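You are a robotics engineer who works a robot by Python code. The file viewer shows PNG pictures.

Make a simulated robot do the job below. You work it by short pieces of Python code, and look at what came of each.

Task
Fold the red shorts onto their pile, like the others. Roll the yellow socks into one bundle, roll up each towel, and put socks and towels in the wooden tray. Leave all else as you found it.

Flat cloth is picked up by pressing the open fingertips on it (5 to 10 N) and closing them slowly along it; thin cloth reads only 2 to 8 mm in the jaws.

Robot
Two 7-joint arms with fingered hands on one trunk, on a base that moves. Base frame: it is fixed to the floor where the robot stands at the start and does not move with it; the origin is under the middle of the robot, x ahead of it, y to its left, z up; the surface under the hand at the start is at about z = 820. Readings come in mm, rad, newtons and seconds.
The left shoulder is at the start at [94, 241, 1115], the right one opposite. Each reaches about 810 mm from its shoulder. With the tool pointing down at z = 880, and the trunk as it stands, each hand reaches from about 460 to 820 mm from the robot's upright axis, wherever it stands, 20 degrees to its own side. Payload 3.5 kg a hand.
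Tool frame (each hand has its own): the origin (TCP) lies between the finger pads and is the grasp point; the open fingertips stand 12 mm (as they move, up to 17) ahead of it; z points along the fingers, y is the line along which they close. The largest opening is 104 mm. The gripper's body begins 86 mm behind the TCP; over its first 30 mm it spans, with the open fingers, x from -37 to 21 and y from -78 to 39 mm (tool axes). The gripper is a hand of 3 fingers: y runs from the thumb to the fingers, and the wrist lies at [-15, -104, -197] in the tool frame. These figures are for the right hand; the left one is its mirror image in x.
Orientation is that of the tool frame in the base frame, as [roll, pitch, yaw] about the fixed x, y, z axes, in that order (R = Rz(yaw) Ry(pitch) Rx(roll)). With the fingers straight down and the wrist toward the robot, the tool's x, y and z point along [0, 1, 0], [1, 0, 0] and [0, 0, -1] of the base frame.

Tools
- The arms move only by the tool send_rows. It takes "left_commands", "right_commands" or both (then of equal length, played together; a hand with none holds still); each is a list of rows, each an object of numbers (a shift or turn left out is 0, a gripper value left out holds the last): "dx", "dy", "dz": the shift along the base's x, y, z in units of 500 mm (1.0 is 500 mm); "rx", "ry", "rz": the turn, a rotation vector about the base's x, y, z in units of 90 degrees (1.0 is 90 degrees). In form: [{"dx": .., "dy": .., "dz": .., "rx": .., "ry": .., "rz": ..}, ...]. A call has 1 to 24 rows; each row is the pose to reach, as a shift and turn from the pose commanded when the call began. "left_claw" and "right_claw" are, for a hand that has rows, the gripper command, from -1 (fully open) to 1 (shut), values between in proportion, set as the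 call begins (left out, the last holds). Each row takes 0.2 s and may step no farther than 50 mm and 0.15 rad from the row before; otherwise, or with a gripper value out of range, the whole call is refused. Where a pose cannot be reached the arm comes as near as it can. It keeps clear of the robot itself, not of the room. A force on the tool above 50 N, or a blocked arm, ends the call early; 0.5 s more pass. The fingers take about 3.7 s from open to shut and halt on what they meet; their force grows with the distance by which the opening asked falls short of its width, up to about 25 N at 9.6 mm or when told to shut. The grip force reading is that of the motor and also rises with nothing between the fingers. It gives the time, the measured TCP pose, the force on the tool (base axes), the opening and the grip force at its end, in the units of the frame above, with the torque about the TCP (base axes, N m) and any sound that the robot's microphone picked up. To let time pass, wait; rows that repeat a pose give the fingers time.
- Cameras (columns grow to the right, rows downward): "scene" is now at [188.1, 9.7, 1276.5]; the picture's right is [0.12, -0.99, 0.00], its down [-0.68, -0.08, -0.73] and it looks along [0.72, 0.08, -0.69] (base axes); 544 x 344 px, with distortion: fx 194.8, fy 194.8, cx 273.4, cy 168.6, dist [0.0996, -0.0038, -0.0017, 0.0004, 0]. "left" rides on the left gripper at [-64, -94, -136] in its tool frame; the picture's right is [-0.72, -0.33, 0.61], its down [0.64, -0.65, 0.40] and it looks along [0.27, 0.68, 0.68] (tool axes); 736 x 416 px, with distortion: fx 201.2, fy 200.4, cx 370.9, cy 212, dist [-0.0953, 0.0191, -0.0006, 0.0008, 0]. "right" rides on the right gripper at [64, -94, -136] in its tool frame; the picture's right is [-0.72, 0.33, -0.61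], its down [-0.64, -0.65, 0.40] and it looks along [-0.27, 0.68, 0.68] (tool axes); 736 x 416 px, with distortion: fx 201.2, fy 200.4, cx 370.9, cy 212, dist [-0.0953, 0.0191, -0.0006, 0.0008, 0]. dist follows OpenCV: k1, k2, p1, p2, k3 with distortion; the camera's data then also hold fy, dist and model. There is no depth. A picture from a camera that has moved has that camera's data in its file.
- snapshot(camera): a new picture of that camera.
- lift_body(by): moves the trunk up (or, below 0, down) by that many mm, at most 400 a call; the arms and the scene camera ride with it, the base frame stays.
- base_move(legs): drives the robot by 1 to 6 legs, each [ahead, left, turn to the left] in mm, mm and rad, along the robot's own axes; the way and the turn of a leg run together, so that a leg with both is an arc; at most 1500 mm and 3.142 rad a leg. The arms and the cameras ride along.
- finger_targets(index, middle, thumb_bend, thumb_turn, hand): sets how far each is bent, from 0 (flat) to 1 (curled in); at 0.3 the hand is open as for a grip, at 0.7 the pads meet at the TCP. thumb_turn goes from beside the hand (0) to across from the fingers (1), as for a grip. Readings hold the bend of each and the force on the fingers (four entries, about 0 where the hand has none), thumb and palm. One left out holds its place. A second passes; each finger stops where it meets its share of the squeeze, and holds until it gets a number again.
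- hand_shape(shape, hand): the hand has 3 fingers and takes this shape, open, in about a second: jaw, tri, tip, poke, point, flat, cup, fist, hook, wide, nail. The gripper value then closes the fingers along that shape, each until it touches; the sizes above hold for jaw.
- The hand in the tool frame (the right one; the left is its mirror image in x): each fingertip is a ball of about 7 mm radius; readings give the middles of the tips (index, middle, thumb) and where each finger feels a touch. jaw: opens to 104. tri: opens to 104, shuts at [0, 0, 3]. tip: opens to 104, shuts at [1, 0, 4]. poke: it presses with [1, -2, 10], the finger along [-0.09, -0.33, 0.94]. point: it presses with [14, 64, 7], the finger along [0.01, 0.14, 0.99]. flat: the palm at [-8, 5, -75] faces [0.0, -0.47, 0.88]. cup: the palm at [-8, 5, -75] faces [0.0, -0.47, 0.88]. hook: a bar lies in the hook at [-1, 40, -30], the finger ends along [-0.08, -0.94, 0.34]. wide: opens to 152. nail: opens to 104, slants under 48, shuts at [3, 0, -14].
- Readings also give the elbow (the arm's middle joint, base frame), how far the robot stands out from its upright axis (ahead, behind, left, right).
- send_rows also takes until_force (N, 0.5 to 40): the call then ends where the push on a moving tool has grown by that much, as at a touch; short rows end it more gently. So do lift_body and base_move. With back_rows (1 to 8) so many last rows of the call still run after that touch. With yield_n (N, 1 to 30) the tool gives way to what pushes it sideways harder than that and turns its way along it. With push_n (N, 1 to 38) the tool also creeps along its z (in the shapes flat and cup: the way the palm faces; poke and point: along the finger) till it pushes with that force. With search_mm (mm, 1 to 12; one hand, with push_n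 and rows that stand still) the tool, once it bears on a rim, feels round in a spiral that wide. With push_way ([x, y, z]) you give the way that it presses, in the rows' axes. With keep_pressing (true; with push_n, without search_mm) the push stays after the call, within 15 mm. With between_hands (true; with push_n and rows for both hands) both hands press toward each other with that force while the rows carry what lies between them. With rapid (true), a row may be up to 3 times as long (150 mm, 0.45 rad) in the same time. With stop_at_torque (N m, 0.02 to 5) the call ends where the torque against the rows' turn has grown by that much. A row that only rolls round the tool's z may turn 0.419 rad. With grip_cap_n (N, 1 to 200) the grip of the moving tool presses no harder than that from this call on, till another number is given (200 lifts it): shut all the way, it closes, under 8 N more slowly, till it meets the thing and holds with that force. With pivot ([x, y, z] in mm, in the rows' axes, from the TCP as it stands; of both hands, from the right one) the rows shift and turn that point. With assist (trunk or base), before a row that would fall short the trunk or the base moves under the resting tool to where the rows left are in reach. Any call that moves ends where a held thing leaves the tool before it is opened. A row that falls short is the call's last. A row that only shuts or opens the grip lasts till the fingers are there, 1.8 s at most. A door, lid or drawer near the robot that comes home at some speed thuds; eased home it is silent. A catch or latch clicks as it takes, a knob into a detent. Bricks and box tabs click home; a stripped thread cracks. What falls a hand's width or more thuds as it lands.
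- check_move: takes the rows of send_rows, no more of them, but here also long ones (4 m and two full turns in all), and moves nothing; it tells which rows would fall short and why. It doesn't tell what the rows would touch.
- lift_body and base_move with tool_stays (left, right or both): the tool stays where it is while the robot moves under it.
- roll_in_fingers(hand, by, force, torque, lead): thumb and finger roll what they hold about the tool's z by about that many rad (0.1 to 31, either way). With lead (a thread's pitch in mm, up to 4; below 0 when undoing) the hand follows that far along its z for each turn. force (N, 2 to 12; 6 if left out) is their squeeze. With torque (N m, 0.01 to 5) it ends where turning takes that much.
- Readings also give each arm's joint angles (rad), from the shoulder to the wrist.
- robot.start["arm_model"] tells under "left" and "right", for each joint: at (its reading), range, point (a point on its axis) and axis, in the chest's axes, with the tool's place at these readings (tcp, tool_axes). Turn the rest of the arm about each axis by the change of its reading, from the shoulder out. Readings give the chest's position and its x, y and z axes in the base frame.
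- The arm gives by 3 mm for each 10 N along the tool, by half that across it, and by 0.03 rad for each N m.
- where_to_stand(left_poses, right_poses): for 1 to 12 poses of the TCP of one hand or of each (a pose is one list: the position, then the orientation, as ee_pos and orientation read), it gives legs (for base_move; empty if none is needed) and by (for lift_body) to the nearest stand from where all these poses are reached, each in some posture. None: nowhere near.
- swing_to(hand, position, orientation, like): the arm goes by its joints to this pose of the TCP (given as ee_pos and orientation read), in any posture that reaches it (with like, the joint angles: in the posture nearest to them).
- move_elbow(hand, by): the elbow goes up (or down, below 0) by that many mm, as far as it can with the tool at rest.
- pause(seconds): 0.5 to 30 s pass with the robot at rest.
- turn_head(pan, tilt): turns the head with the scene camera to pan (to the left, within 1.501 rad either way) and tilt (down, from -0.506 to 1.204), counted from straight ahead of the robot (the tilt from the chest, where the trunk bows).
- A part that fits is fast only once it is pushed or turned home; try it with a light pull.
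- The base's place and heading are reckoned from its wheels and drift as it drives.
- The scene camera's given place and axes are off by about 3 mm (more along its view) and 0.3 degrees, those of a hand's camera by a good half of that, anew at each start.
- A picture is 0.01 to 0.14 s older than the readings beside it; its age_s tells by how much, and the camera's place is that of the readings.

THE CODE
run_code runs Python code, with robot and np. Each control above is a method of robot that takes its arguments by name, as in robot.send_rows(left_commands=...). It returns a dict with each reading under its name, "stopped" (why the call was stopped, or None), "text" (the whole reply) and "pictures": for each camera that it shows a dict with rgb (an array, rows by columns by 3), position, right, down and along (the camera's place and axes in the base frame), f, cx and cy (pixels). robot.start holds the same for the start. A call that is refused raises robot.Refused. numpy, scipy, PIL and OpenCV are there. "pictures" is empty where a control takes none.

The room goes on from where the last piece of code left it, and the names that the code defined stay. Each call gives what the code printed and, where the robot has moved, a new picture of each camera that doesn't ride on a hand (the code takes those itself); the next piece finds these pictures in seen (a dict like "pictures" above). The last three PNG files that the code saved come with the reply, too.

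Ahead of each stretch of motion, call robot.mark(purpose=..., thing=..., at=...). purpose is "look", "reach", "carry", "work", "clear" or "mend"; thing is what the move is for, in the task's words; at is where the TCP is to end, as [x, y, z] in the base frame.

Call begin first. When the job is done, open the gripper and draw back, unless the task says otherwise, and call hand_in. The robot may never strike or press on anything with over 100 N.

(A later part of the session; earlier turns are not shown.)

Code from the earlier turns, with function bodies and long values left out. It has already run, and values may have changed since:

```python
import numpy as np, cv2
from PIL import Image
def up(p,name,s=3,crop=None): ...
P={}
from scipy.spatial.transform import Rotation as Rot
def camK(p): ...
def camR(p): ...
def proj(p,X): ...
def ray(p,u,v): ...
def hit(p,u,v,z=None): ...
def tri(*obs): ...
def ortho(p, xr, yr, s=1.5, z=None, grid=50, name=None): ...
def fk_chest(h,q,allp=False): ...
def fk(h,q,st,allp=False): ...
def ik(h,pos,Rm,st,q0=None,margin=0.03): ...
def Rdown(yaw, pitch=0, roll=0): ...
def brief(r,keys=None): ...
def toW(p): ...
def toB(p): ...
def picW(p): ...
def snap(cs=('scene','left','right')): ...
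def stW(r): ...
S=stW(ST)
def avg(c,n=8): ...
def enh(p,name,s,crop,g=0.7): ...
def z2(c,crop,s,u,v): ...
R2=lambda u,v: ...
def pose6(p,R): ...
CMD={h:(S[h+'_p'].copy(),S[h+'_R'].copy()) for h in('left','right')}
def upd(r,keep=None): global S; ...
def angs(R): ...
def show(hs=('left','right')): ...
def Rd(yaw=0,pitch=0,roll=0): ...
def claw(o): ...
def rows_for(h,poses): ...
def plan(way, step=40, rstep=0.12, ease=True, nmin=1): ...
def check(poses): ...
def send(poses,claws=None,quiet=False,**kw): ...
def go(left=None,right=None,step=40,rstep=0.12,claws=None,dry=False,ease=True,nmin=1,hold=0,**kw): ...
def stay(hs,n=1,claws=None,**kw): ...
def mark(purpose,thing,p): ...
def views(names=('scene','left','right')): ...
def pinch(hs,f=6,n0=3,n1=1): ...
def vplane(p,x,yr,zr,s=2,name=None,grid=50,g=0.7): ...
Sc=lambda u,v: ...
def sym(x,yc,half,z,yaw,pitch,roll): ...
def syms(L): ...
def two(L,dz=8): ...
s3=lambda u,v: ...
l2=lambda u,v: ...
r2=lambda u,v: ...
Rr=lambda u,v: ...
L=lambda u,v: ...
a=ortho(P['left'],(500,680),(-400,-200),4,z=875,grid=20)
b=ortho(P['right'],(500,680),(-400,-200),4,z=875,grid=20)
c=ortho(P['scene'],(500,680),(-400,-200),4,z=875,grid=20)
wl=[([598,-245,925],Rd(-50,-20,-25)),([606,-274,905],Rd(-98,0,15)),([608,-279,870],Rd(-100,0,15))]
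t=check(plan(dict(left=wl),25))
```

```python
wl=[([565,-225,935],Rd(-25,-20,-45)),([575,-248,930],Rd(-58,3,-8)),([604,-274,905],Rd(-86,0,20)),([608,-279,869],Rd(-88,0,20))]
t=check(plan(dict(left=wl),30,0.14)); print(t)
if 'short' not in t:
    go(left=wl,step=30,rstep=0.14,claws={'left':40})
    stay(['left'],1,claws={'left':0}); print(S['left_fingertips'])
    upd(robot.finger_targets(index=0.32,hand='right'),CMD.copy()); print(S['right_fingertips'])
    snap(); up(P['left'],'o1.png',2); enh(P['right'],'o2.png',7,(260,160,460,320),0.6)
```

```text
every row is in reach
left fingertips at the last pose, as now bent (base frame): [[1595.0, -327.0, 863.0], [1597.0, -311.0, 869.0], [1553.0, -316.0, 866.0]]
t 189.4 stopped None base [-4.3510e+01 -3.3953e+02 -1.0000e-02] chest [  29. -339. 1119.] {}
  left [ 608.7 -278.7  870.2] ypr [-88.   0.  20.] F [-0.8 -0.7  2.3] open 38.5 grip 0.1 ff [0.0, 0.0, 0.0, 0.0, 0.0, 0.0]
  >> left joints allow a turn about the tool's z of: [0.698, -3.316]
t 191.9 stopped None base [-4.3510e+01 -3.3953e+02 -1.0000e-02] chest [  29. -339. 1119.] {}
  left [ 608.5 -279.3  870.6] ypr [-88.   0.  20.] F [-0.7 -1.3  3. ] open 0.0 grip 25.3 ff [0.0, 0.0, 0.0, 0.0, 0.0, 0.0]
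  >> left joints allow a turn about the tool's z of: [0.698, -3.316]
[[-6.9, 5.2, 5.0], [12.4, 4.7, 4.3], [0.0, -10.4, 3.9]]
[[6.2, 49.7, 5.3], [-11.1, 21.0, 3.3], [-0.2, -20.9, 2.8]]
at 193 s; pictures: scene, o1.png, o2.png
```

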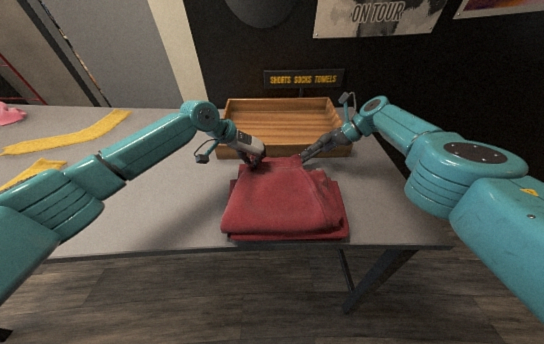

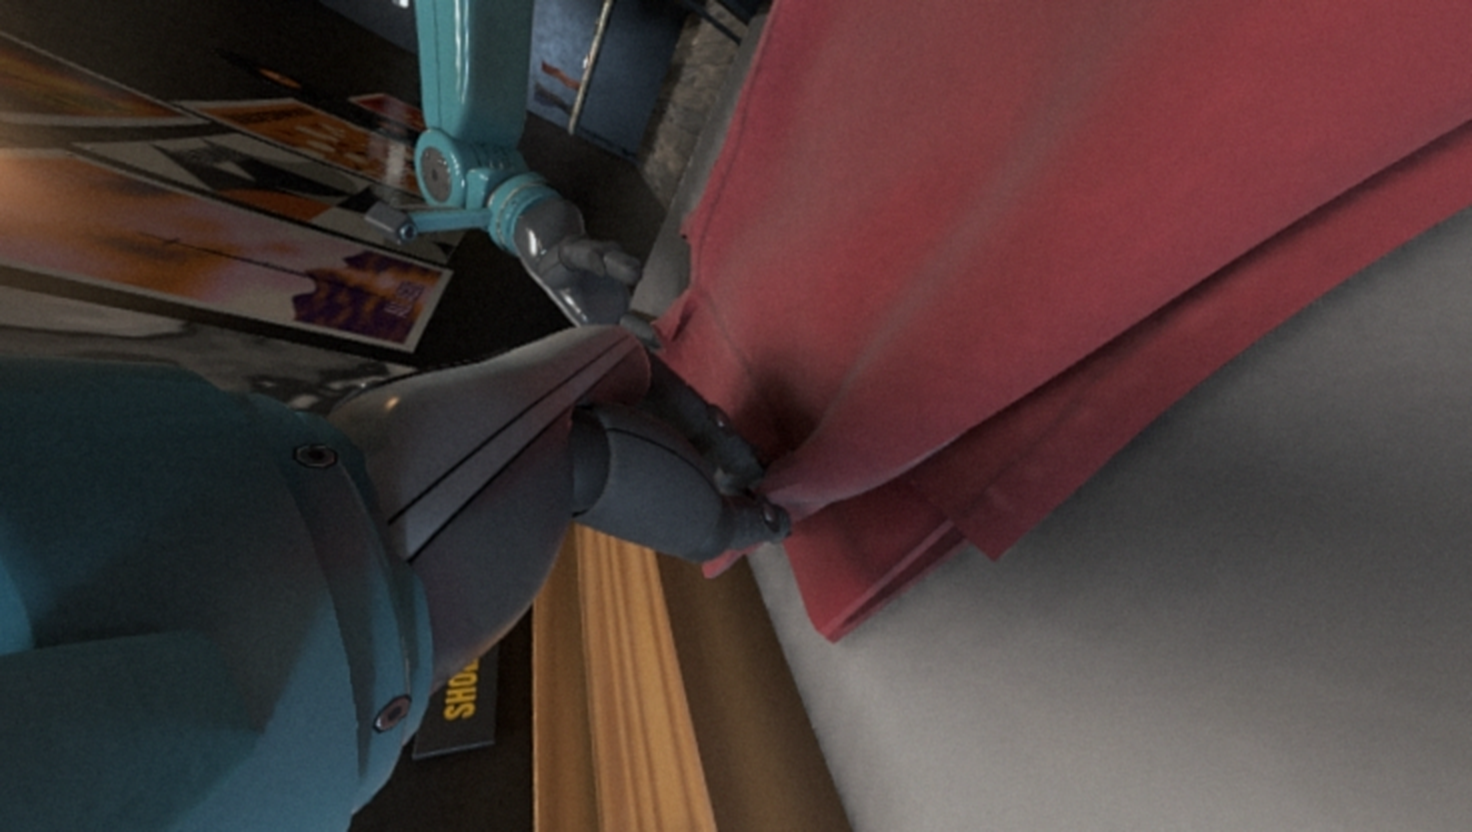

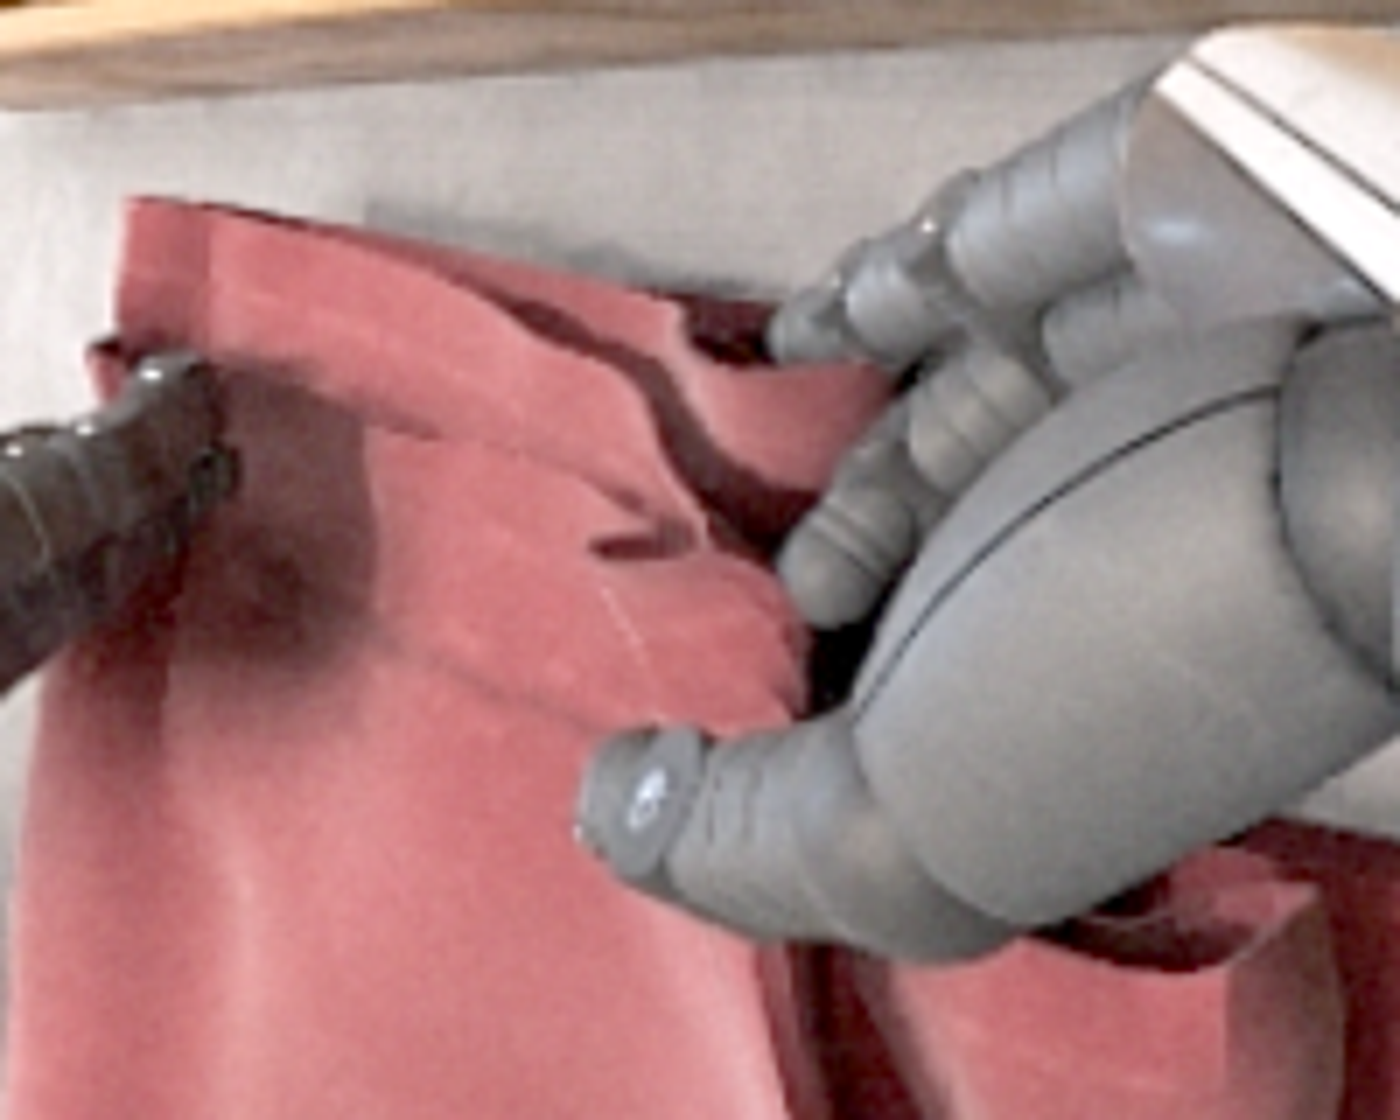

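```python
go(left=[([606,-268,876],Rd(-88,12,20)),([600,-244,874],Rd(-88,35,18))],right=[([600,-455,915],Rd(12,-45,63)),([580,-500,955],Rd(20,-30,52))],step=20)
snap(); ortho(P['scene'],(330,760),(-620,-100),2.2,name='o1.png',z=870,grid=50)
mark('clear','the red shorts',[560,-170,980])
stay(['left'],2,claws={'left':26},quiet=True)
go(left=[([598,-222,893],None),([570,-180,950],Rd(-70,25,12)),([540,-130,1000],Rd(-45,10,0))],right=[([565,-510,970],Rd(25,-22,42)),([550,-520,985],Rd(30,-12,28)),([530,-530,1000],Rd(35,0,10))],step=35,rstep=0.14)
snap(); ortho(P['scene'],(330,760),(-620,-100),2.2,name='o1.png',z=870,grid=50); up(P['left'],'o2.png',2); up(P['right'],'o3.png',2)
```

```text
t 195.4 stopped None base [-4.3410e+01 -3.3952e+02 -1.0000e-02] chest [  29. -339. 1120.] {}
  left [ 601.3 -243.3  874. ] ypr [-88.  35.  18.] F [-0.1 -1.6 -1.4] open 0.0 grip 25.0 ff [0.0, 0.1, 0.0, 0.0, 0.0, 0.0]
  right [ 580.4 -500.4  955.4] ypr [ 20. -30.  52.] F [ 1.5 -1.2 -0.7] open 59.0 grip 0.1 ff [0.0, 0.1, 0.1, 0.1, 0.0, 0.0]
  >> left joints allow a turn about the tool's z of: [0.873, -0.524]
  >> right joints allow a turn about the tool's z of: [0.698, -0.524]
t 199.0 stopped None base [-4.3510e+01 -3.3953e+02 -1.0000e-02] chest [  29. -339. 1120.] {}
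  left [ 541.2 -129.8 1000.6] ypr [-45.  10.  -0.] F [ 1.  -0.9 -0.2] open 27.5 grip 0.2 ff [0.0, 0.0, 0.0, 0.1, 0.0, 0.0]
  right [ 529.8 -529.8 1001.1] ypr [35.  0. 10.] F [ 0.5  0.3 -0.4] open 59.4 grip 0.1 ff [0.1, 0.1, 0.0, 0.0, 0.0, 0.0]
  >> left joints allow a turn about the tool's z of: [1.745, -3.316]
  >> right joints allow a turn about the tool's z of: [2.793, -1.571]
at 199 s; pictures: scene, o1.png, o2.png, o3.png
```

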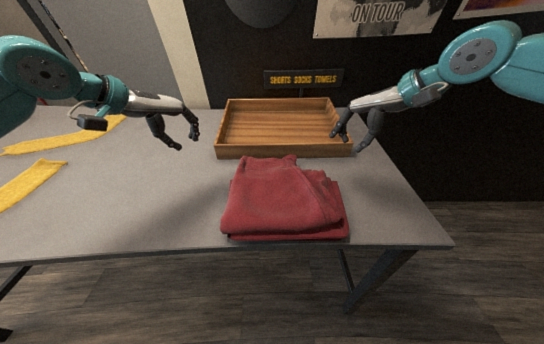

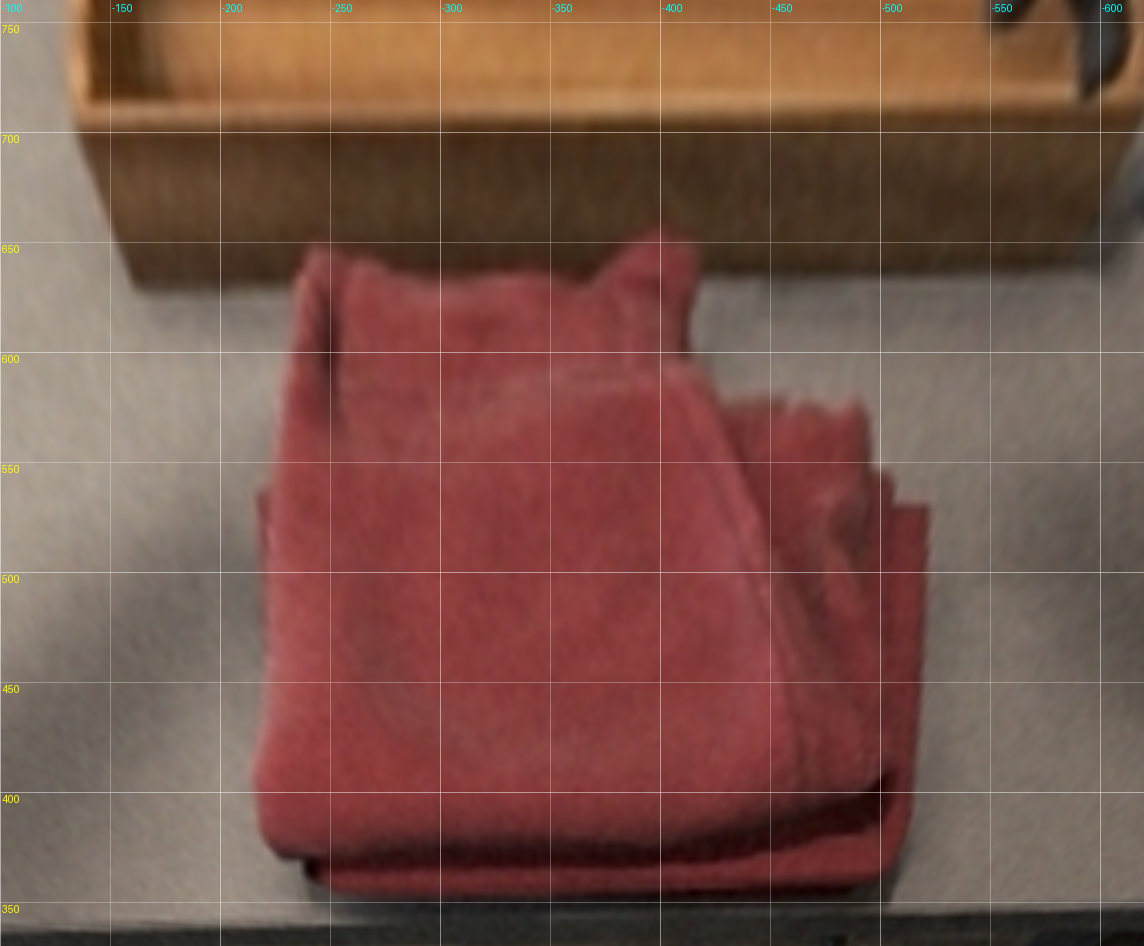

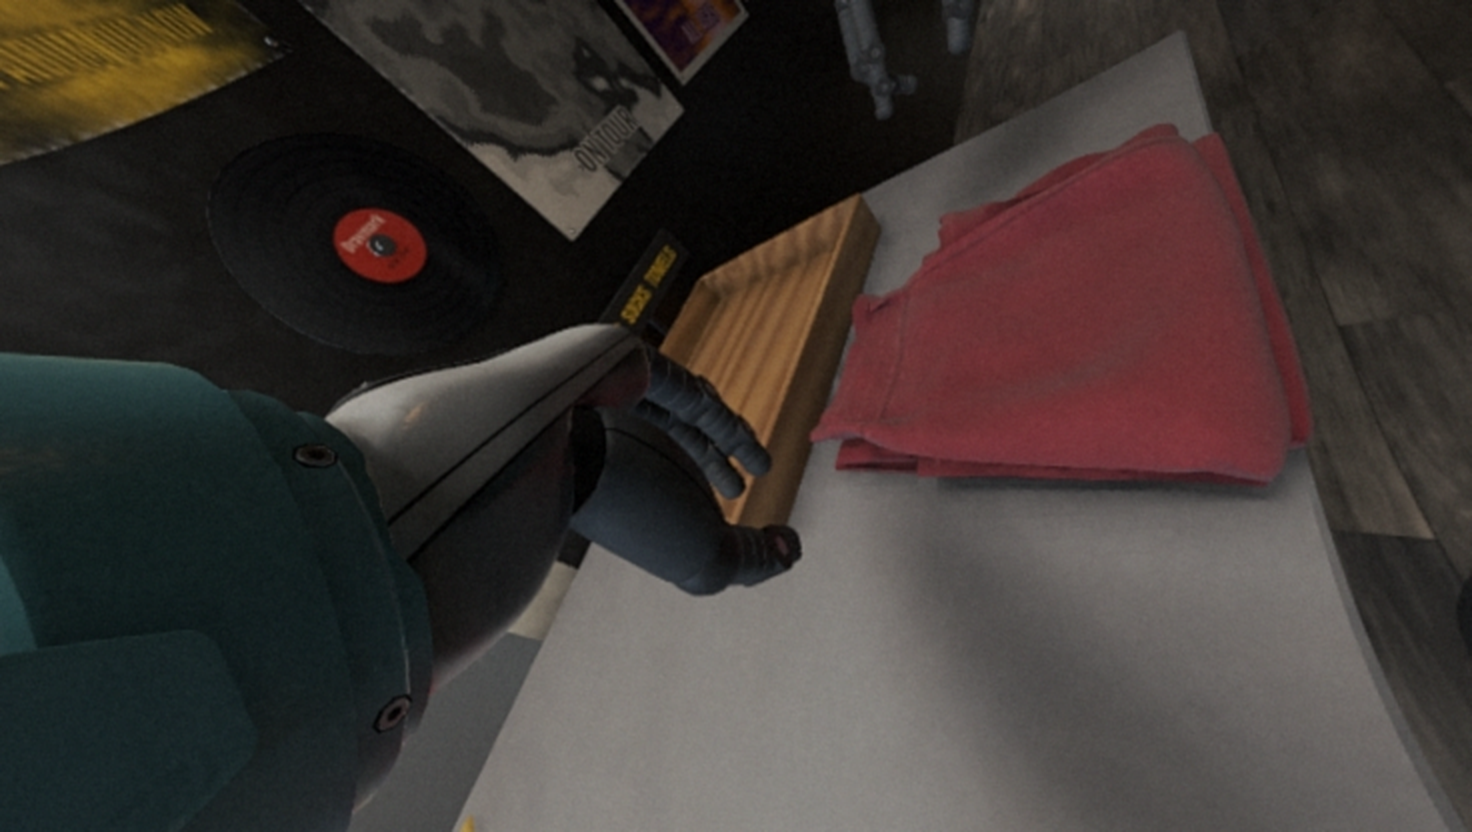

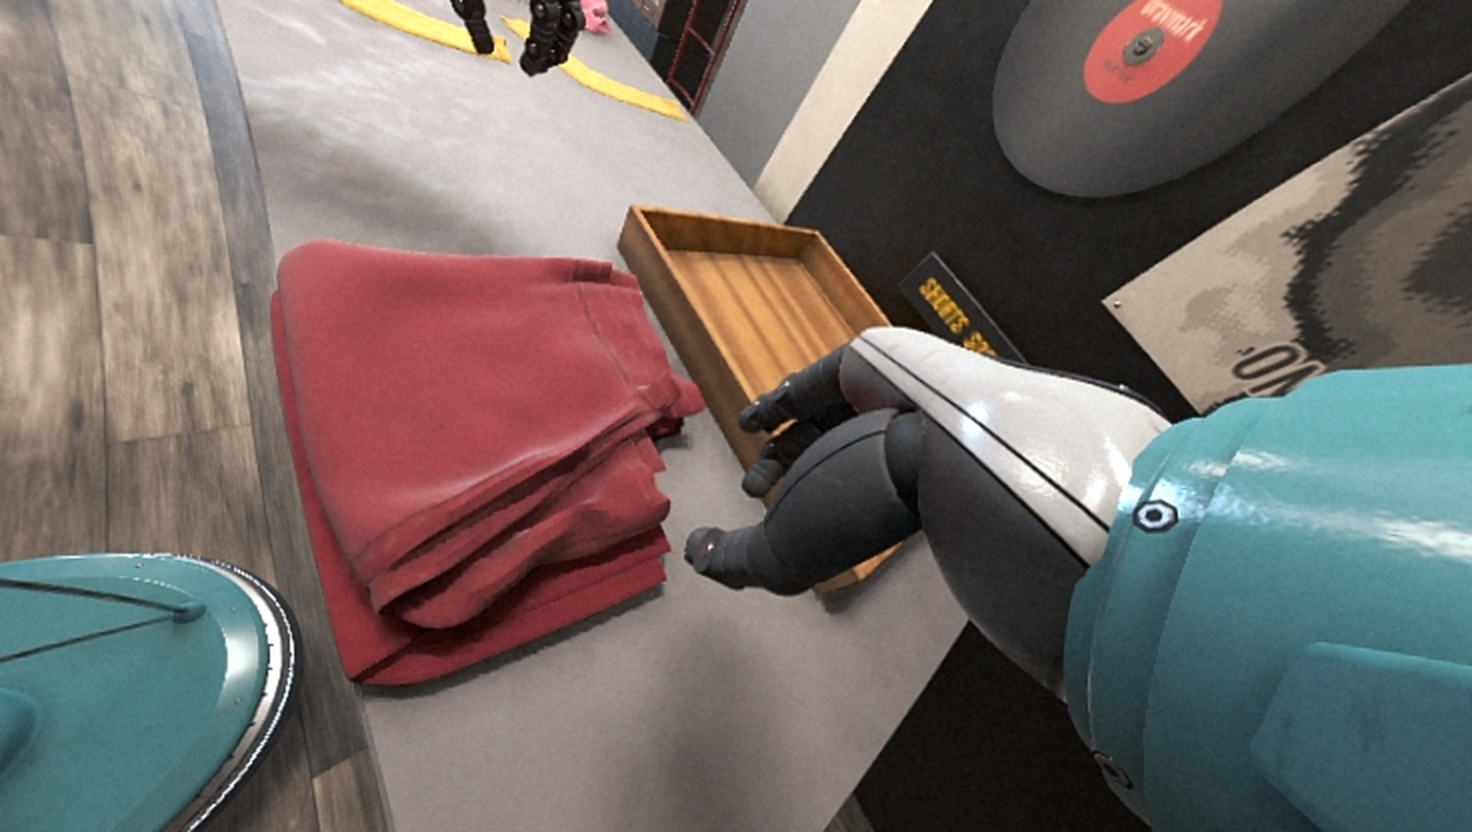

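```python
mark('reach','the yellow socks',[715,350,1000])
upd(robot.base_move(legs=[[175,880,0]])); show()
for c in ['scene','left','right']: P[c]=avg(c,3)
ortho(P['scene'],(330,1100),(100,1000),1.5,name='o1.png',z=826); ortho(P['right'],(330,1100),(100,1000),1.5,name='o2.png',z=826);ortho(P['left'],(330,1100),(100,1000),1.5,name='o3.png',z=826)
```

```text
t 203.9 stopped None base [ 1.4395e+02  5.2552e+02 -2.0000e-02] chest [ 218.  523. 1120.] {}
  left [ 733.1  723.7 1000.2] ypr [-46.  10.  -0.] F [ 0.3 -0.7 -0.4] open 27.5 grip 0.1 ff [0.0, 0.0, 0.1, 0.1, 0.0, 0.0]
  right [ 715.5  323.8 1000.9] ypr [34. -0. 10.] F [0.2 0.  0.1] open 60.7 grip 0.0 ff [0.0, 0.1, 0.0, 0.0, 0.1, 0.0]
scene noise 2.444106603397173
left noise 10.636753588350055
right noise 8.04423164018952
at 204 s; pictures: scene, o1.png, o2.png, o3.png
```

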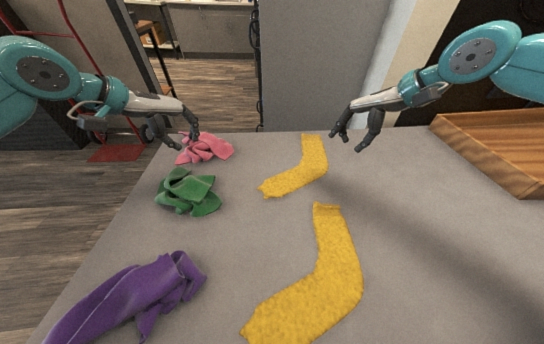

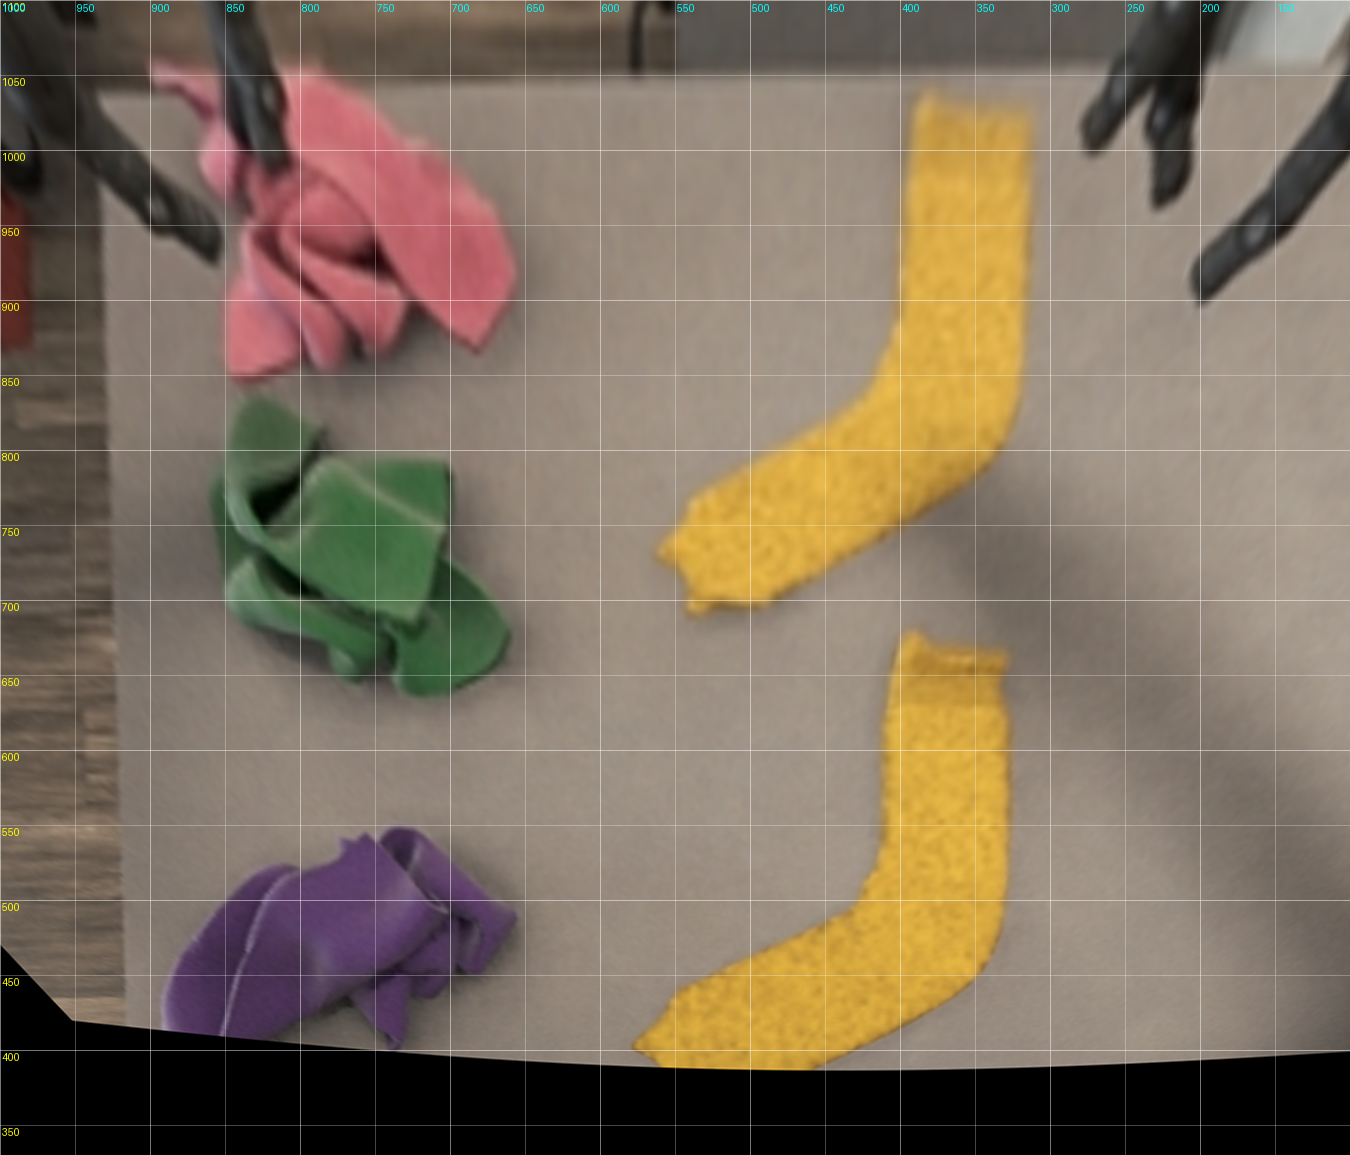

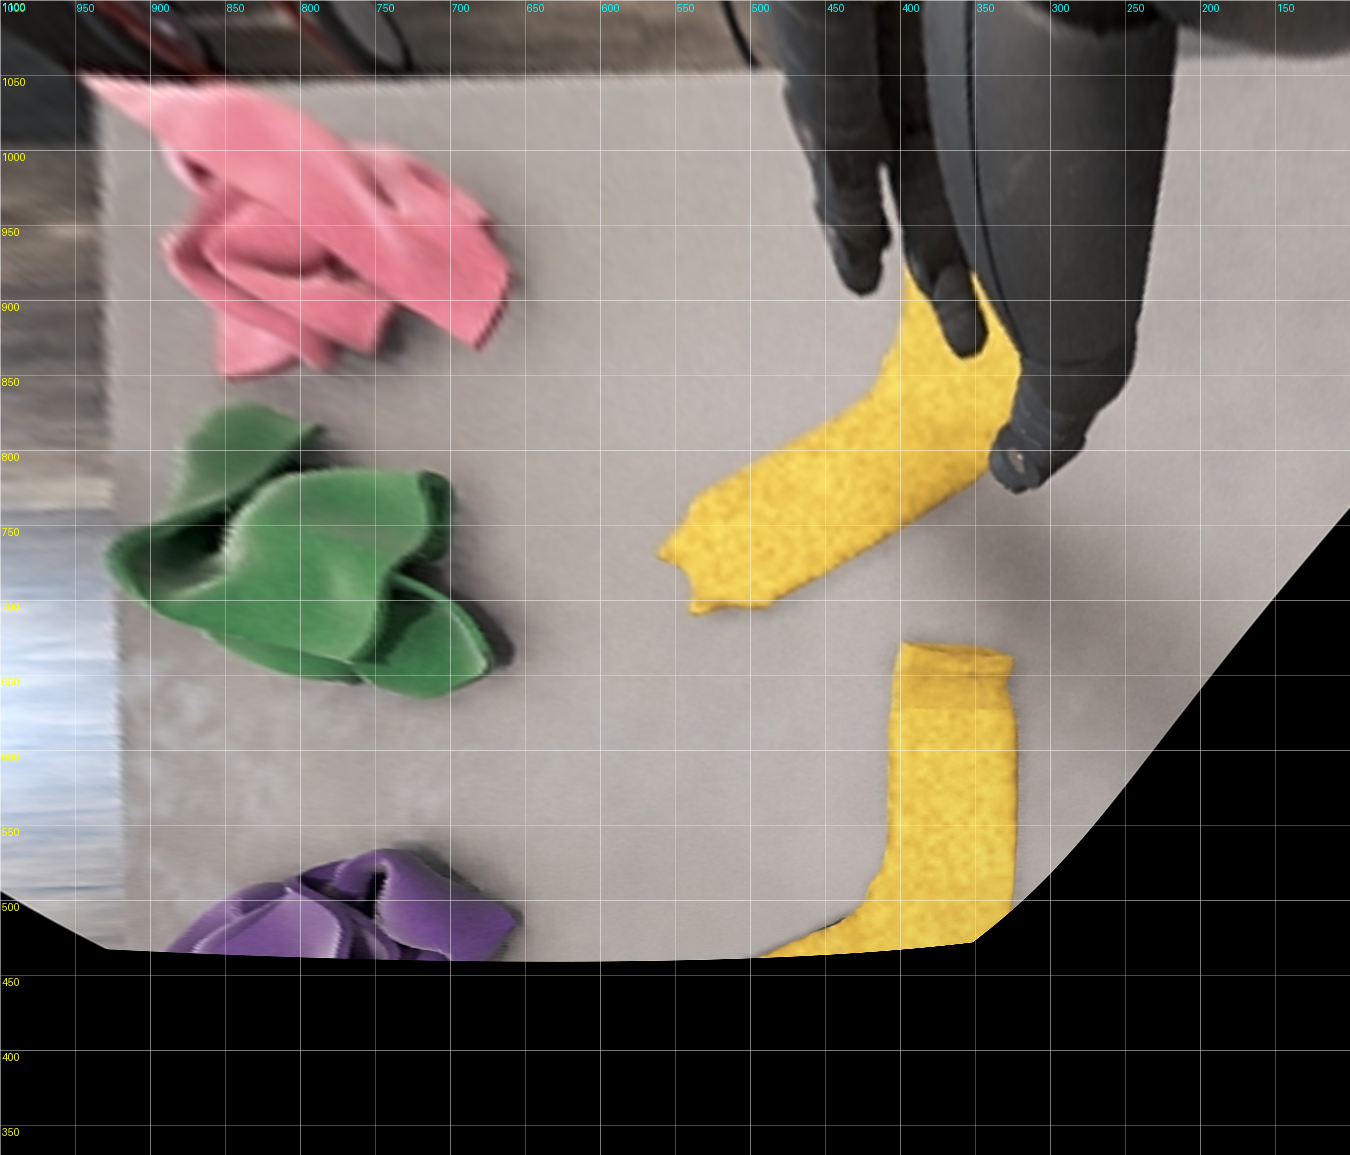

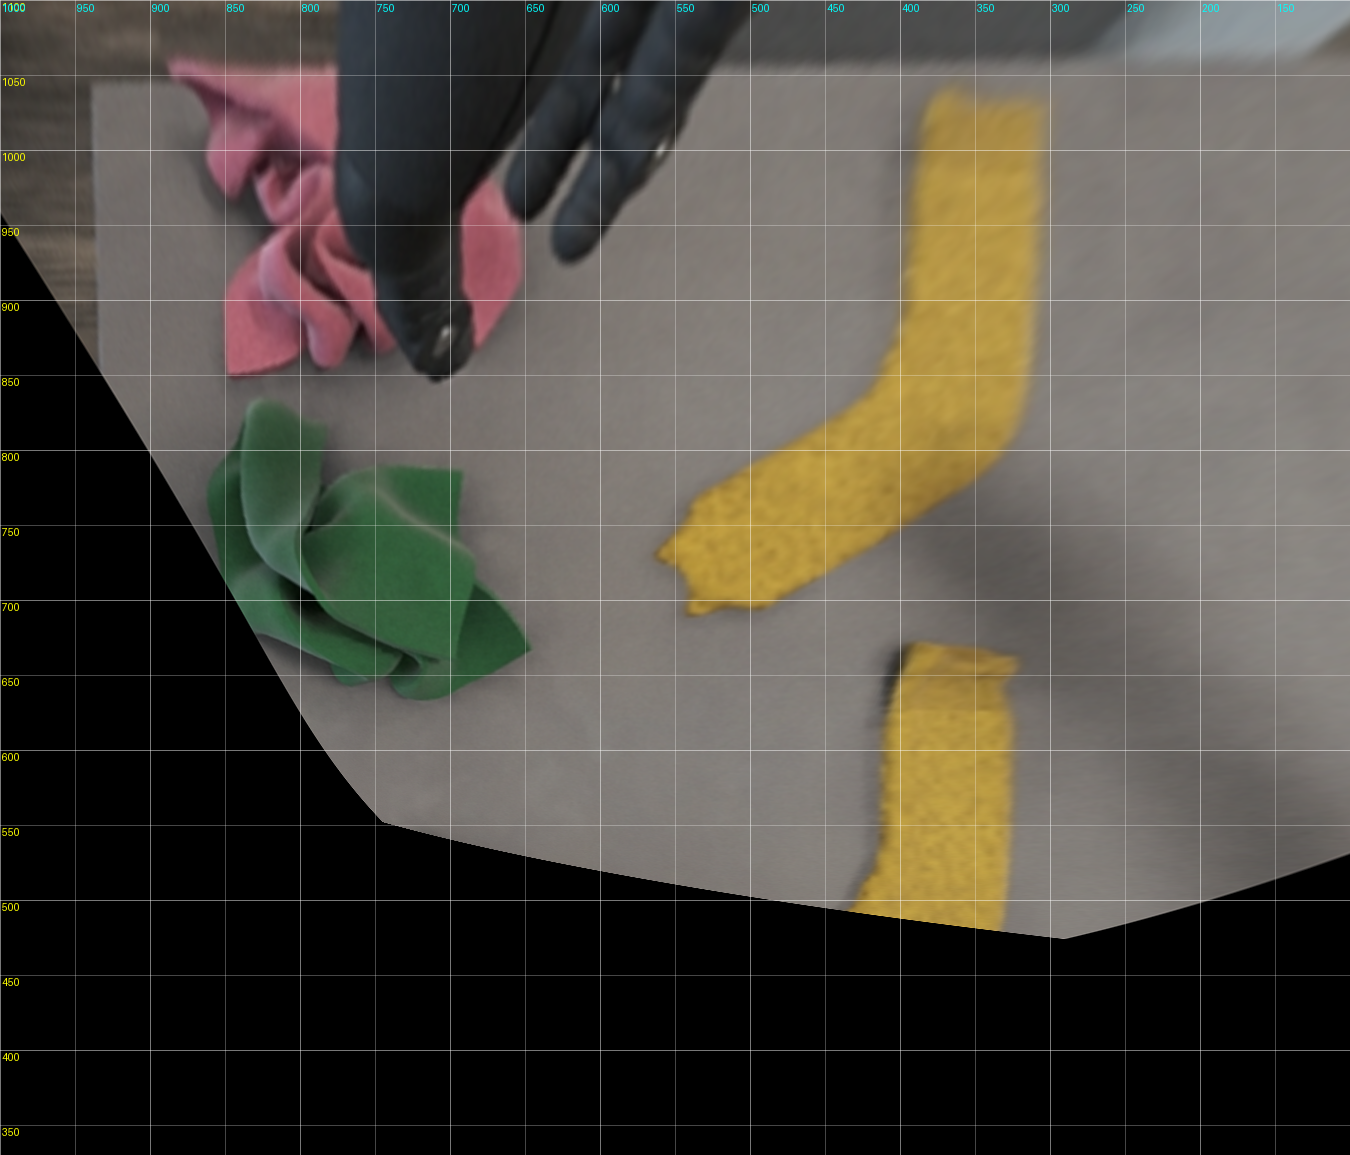

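```python
mark('reach','the yellow socks',[832,362,836])
wl=[([742,560,905],Rd(-58,0)),([743,510,846],Rd(-62,0))]; wr=[([812,355,905],Rd(-2,0)),([832,362,846],Rd(-8,0))]
t=check(plan(dict(left=wl,right=wr))); print(t)
if 'short' not in t:
    go(left=wl,right=wr,claws={'left':46,'right':46},quiet=True)
    go(left=[([743,510,826],None)],right=[([832,362,826],None)],step=5,ease=False,until_force=4)
    pinch(['left','right'],f=6); print(S['left_fingertips'],S['right_fingertips'])
    mark('carry','the yellow socks',[832,370,1035])
    go(left=[([743,510,865],None),([748,521,1035],None)],right=[([832,362,865],None),([830,372,1035],None)],step=30)
    views()
```

```text
every row is in reach
left fingertips at the last pose, as now bent (base frame): [[840.0, -56.0, 842.0], [835.0, -40.0, 842.0], [799.0, -63.0, 843.0]]
right fingertips at the last pose, as now bent (base frame): [[991.0, 60.0, 842.0], [997.0, 23.0, 842.0], [973.0, -14.0, 843.0]]
t 207.8 stopped stopped in row 5 (right hand): the force on the tool changed by as much as was asked; the commanded pose now lies on the row's line, as far along as the tool got base [ 1.4400e+02  5.2584e+02 -2.0000e-02] chest [ 218.  523. 1120.] {}
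  left [743.7 509.5 833.2] ypr [-62.  -0.  -0.] F [ 0.8 -0.2  1.9] open 46.9 grip 0.0 ff [0.0, 0.1, 0.1, 0.0, 0.1, 0.0]
  right [832.2 362.4 833.5] ypr [-8.  0.  0.] F [-0.1 -0.3  1.4] open 46.9 grip 0.0 ff [0.0, 0.1, 0.1, 0.0, 0.0, 0.0]
  >> left joints allow a turn about the tool's z of: [0.698, -1.745]
  >> right joints allow a turn about the tool's z of: [1.047, -1.222]
  >> stopped in row 5 (right hand): the force on the tool changed by as much as was asked; the commanded pose now lies on the row's line, as far along as the tool got
t 211.6 stopped None base [ 1.4400e+02  5.2584e+02 -2.0000e-02] chest [ 217.  523. 1120.] {}
  left [742.8 508.6 832.9] ypr [-62.   0.   0.] F [ 2.5 -2.   4.3] open 0.0 grip 25.2 ff [0.0, 0.0, 0.0, 0.0, 0.0, 0.1]
  right [831.  363.5 833.6] ypr [-8. -0.  0.] F [-2.5  1.9  6.3] open 0.0 grip 25.3 ff [0.0, 0.1, 0.0, 0.0, 0.1, 0.1]
  >> left joints allow a turn about the tool's z of: [0.698, -1.745]
  >> right joints allow a turn about the tool's z of: [1.047, -1.222]
[[-9.7, 9.9, 3.9], [11.4, 7.1, 3.3], [-1.4, -1.7, 3.0]] [[5.6, 1.4, 3.5], [-10.4, 1.6, 3.3], [2.5, -13.1, 3.8]]
t 213.8 stopped None base [ 1.4400e+02  5.2584e+02 -2.0000e-02] chest [ 218.  523. 1120.] {}
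  left [ 748.2  521.9 1032.4] ypr [-62.  -0.  -0.] F [ 1.1 -1.7 -0.6] open 0.0 grip 25.1 ff [0.0, 0.0, 0.0, 0.0, 0.0, 0.1]
  right [ 830.6  371.1 1031.5] ypr [-8.  0.  0.] F [-0.7  1.3 -0.6] open 0.0 grip 24.9 ff [0.1, 0.0, 0.0, 0.0, 0.0, 0.0]
  >> left joints allow a turn about the tool's z of: [0.698, -1.745]
  >> right joints allow a turn about the tool's z of: [0.873, -1.222]
at 214 s; pictures: scene, o1.png, o2.png, o3.png
```

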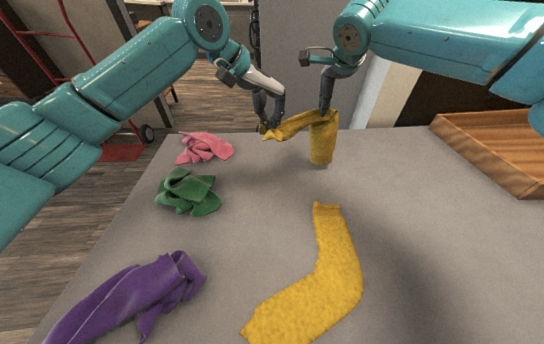

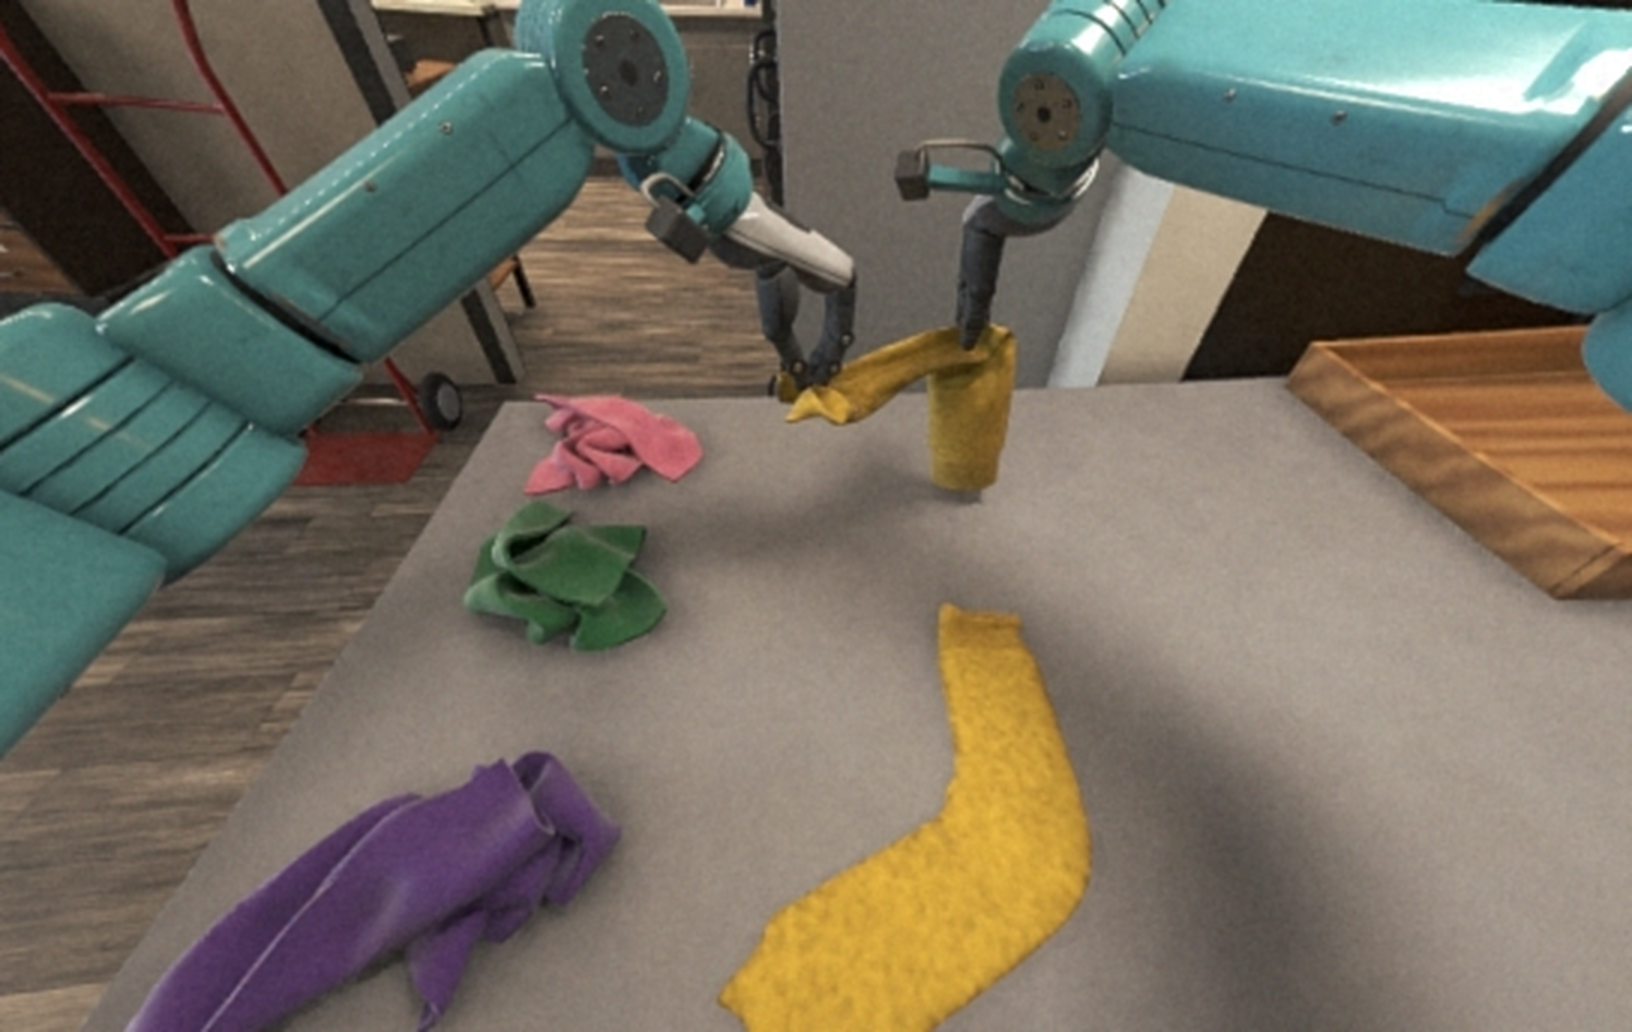

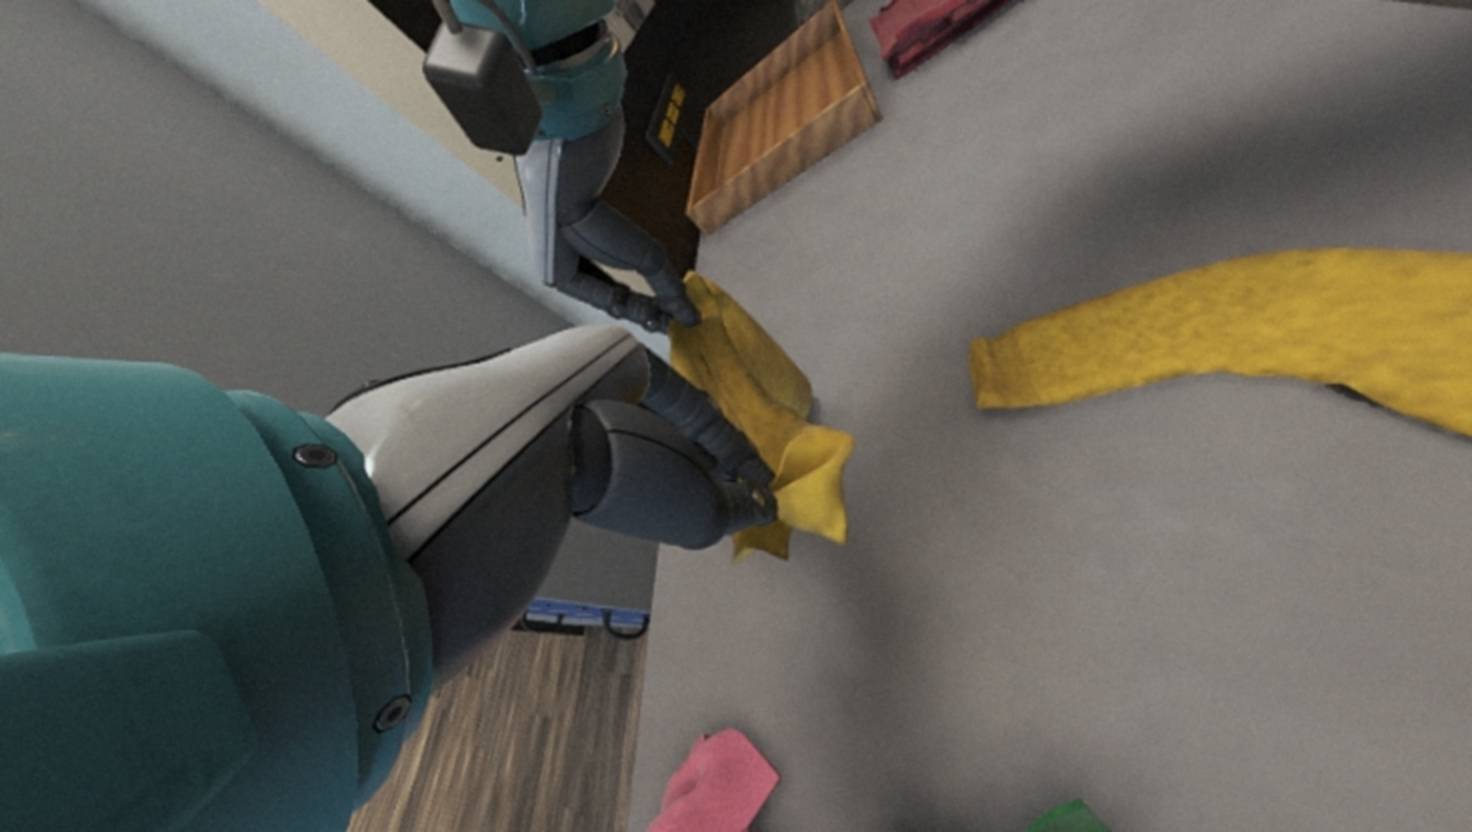

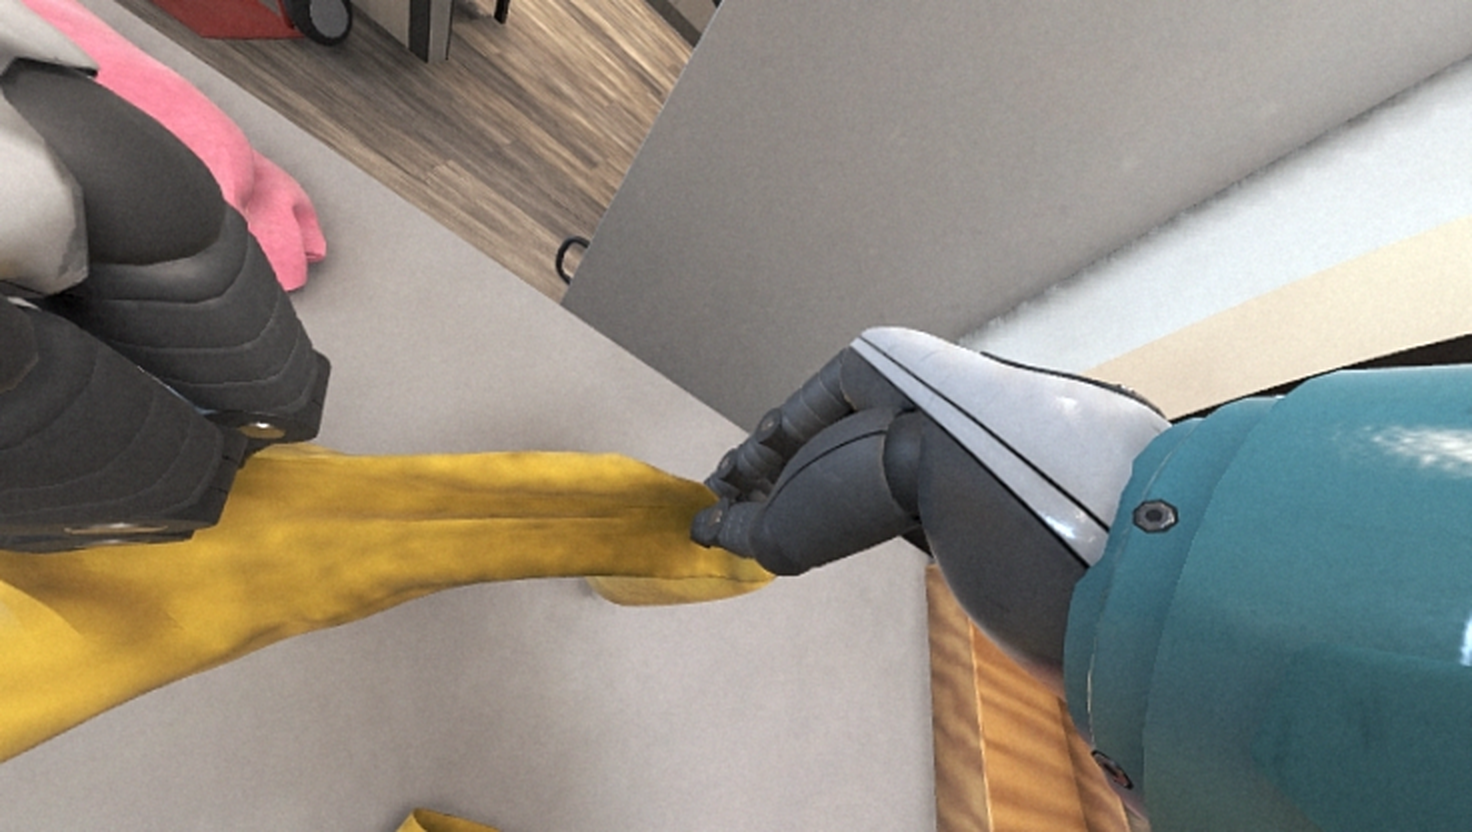

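```python
mark('carry','the yellow socks',[490,374,845])
upd(robot.base_move(legs=[[-160,0,0]])); show()
snap(['scene']); ortho(P['scene'],(330,800),(250,650),2.5,name='o1.png',z=826)
wl=[([607,514,1000],None),([505,513,918],None),([420,512,846],None)]; wr=[([678,372,1000],None),([575,373,918],None),([490,374,846],None)]
print(check(plan(dict(left=wl,right=wr))))
```

```text
t 216.0 stopped None base [-1.5170e+01  5.2727e+02 -2.0000e-02] chest [  60.  527. 1120.] {}
  left [ 590.4  529.3 1032.6] ypr [-62.  -0.   0.] F [ 1.1 -1.6  0.4] open 0.0 grip 25.0 ff [0.0, 0.0, 0.0, 0.0, 0.1, 0.0]
  right [ 673.4  378.7 1032. ] ypr [-7.  0.  0.] F [-0.5  1.   0.2] open 0.0 grip 25.5 ff [0.0, 0.0, 0.0, 0.0, 0.1, 0.0]
every row is in reach
left fingertips at the last pose, as now bent (base frame): [[775.0, -374.0, 842.0], [767.0, -361.0, 842.0], [762.0, -373.0, 844.0]]
right fingertips at the last pose, as now bent (base frame): [[906.0, -324.0, 842.0], [921.0, -330.0, 842.0], [905.0, -340.0, 842.0]]
at 217 s; pictures: scene, o1.png
```

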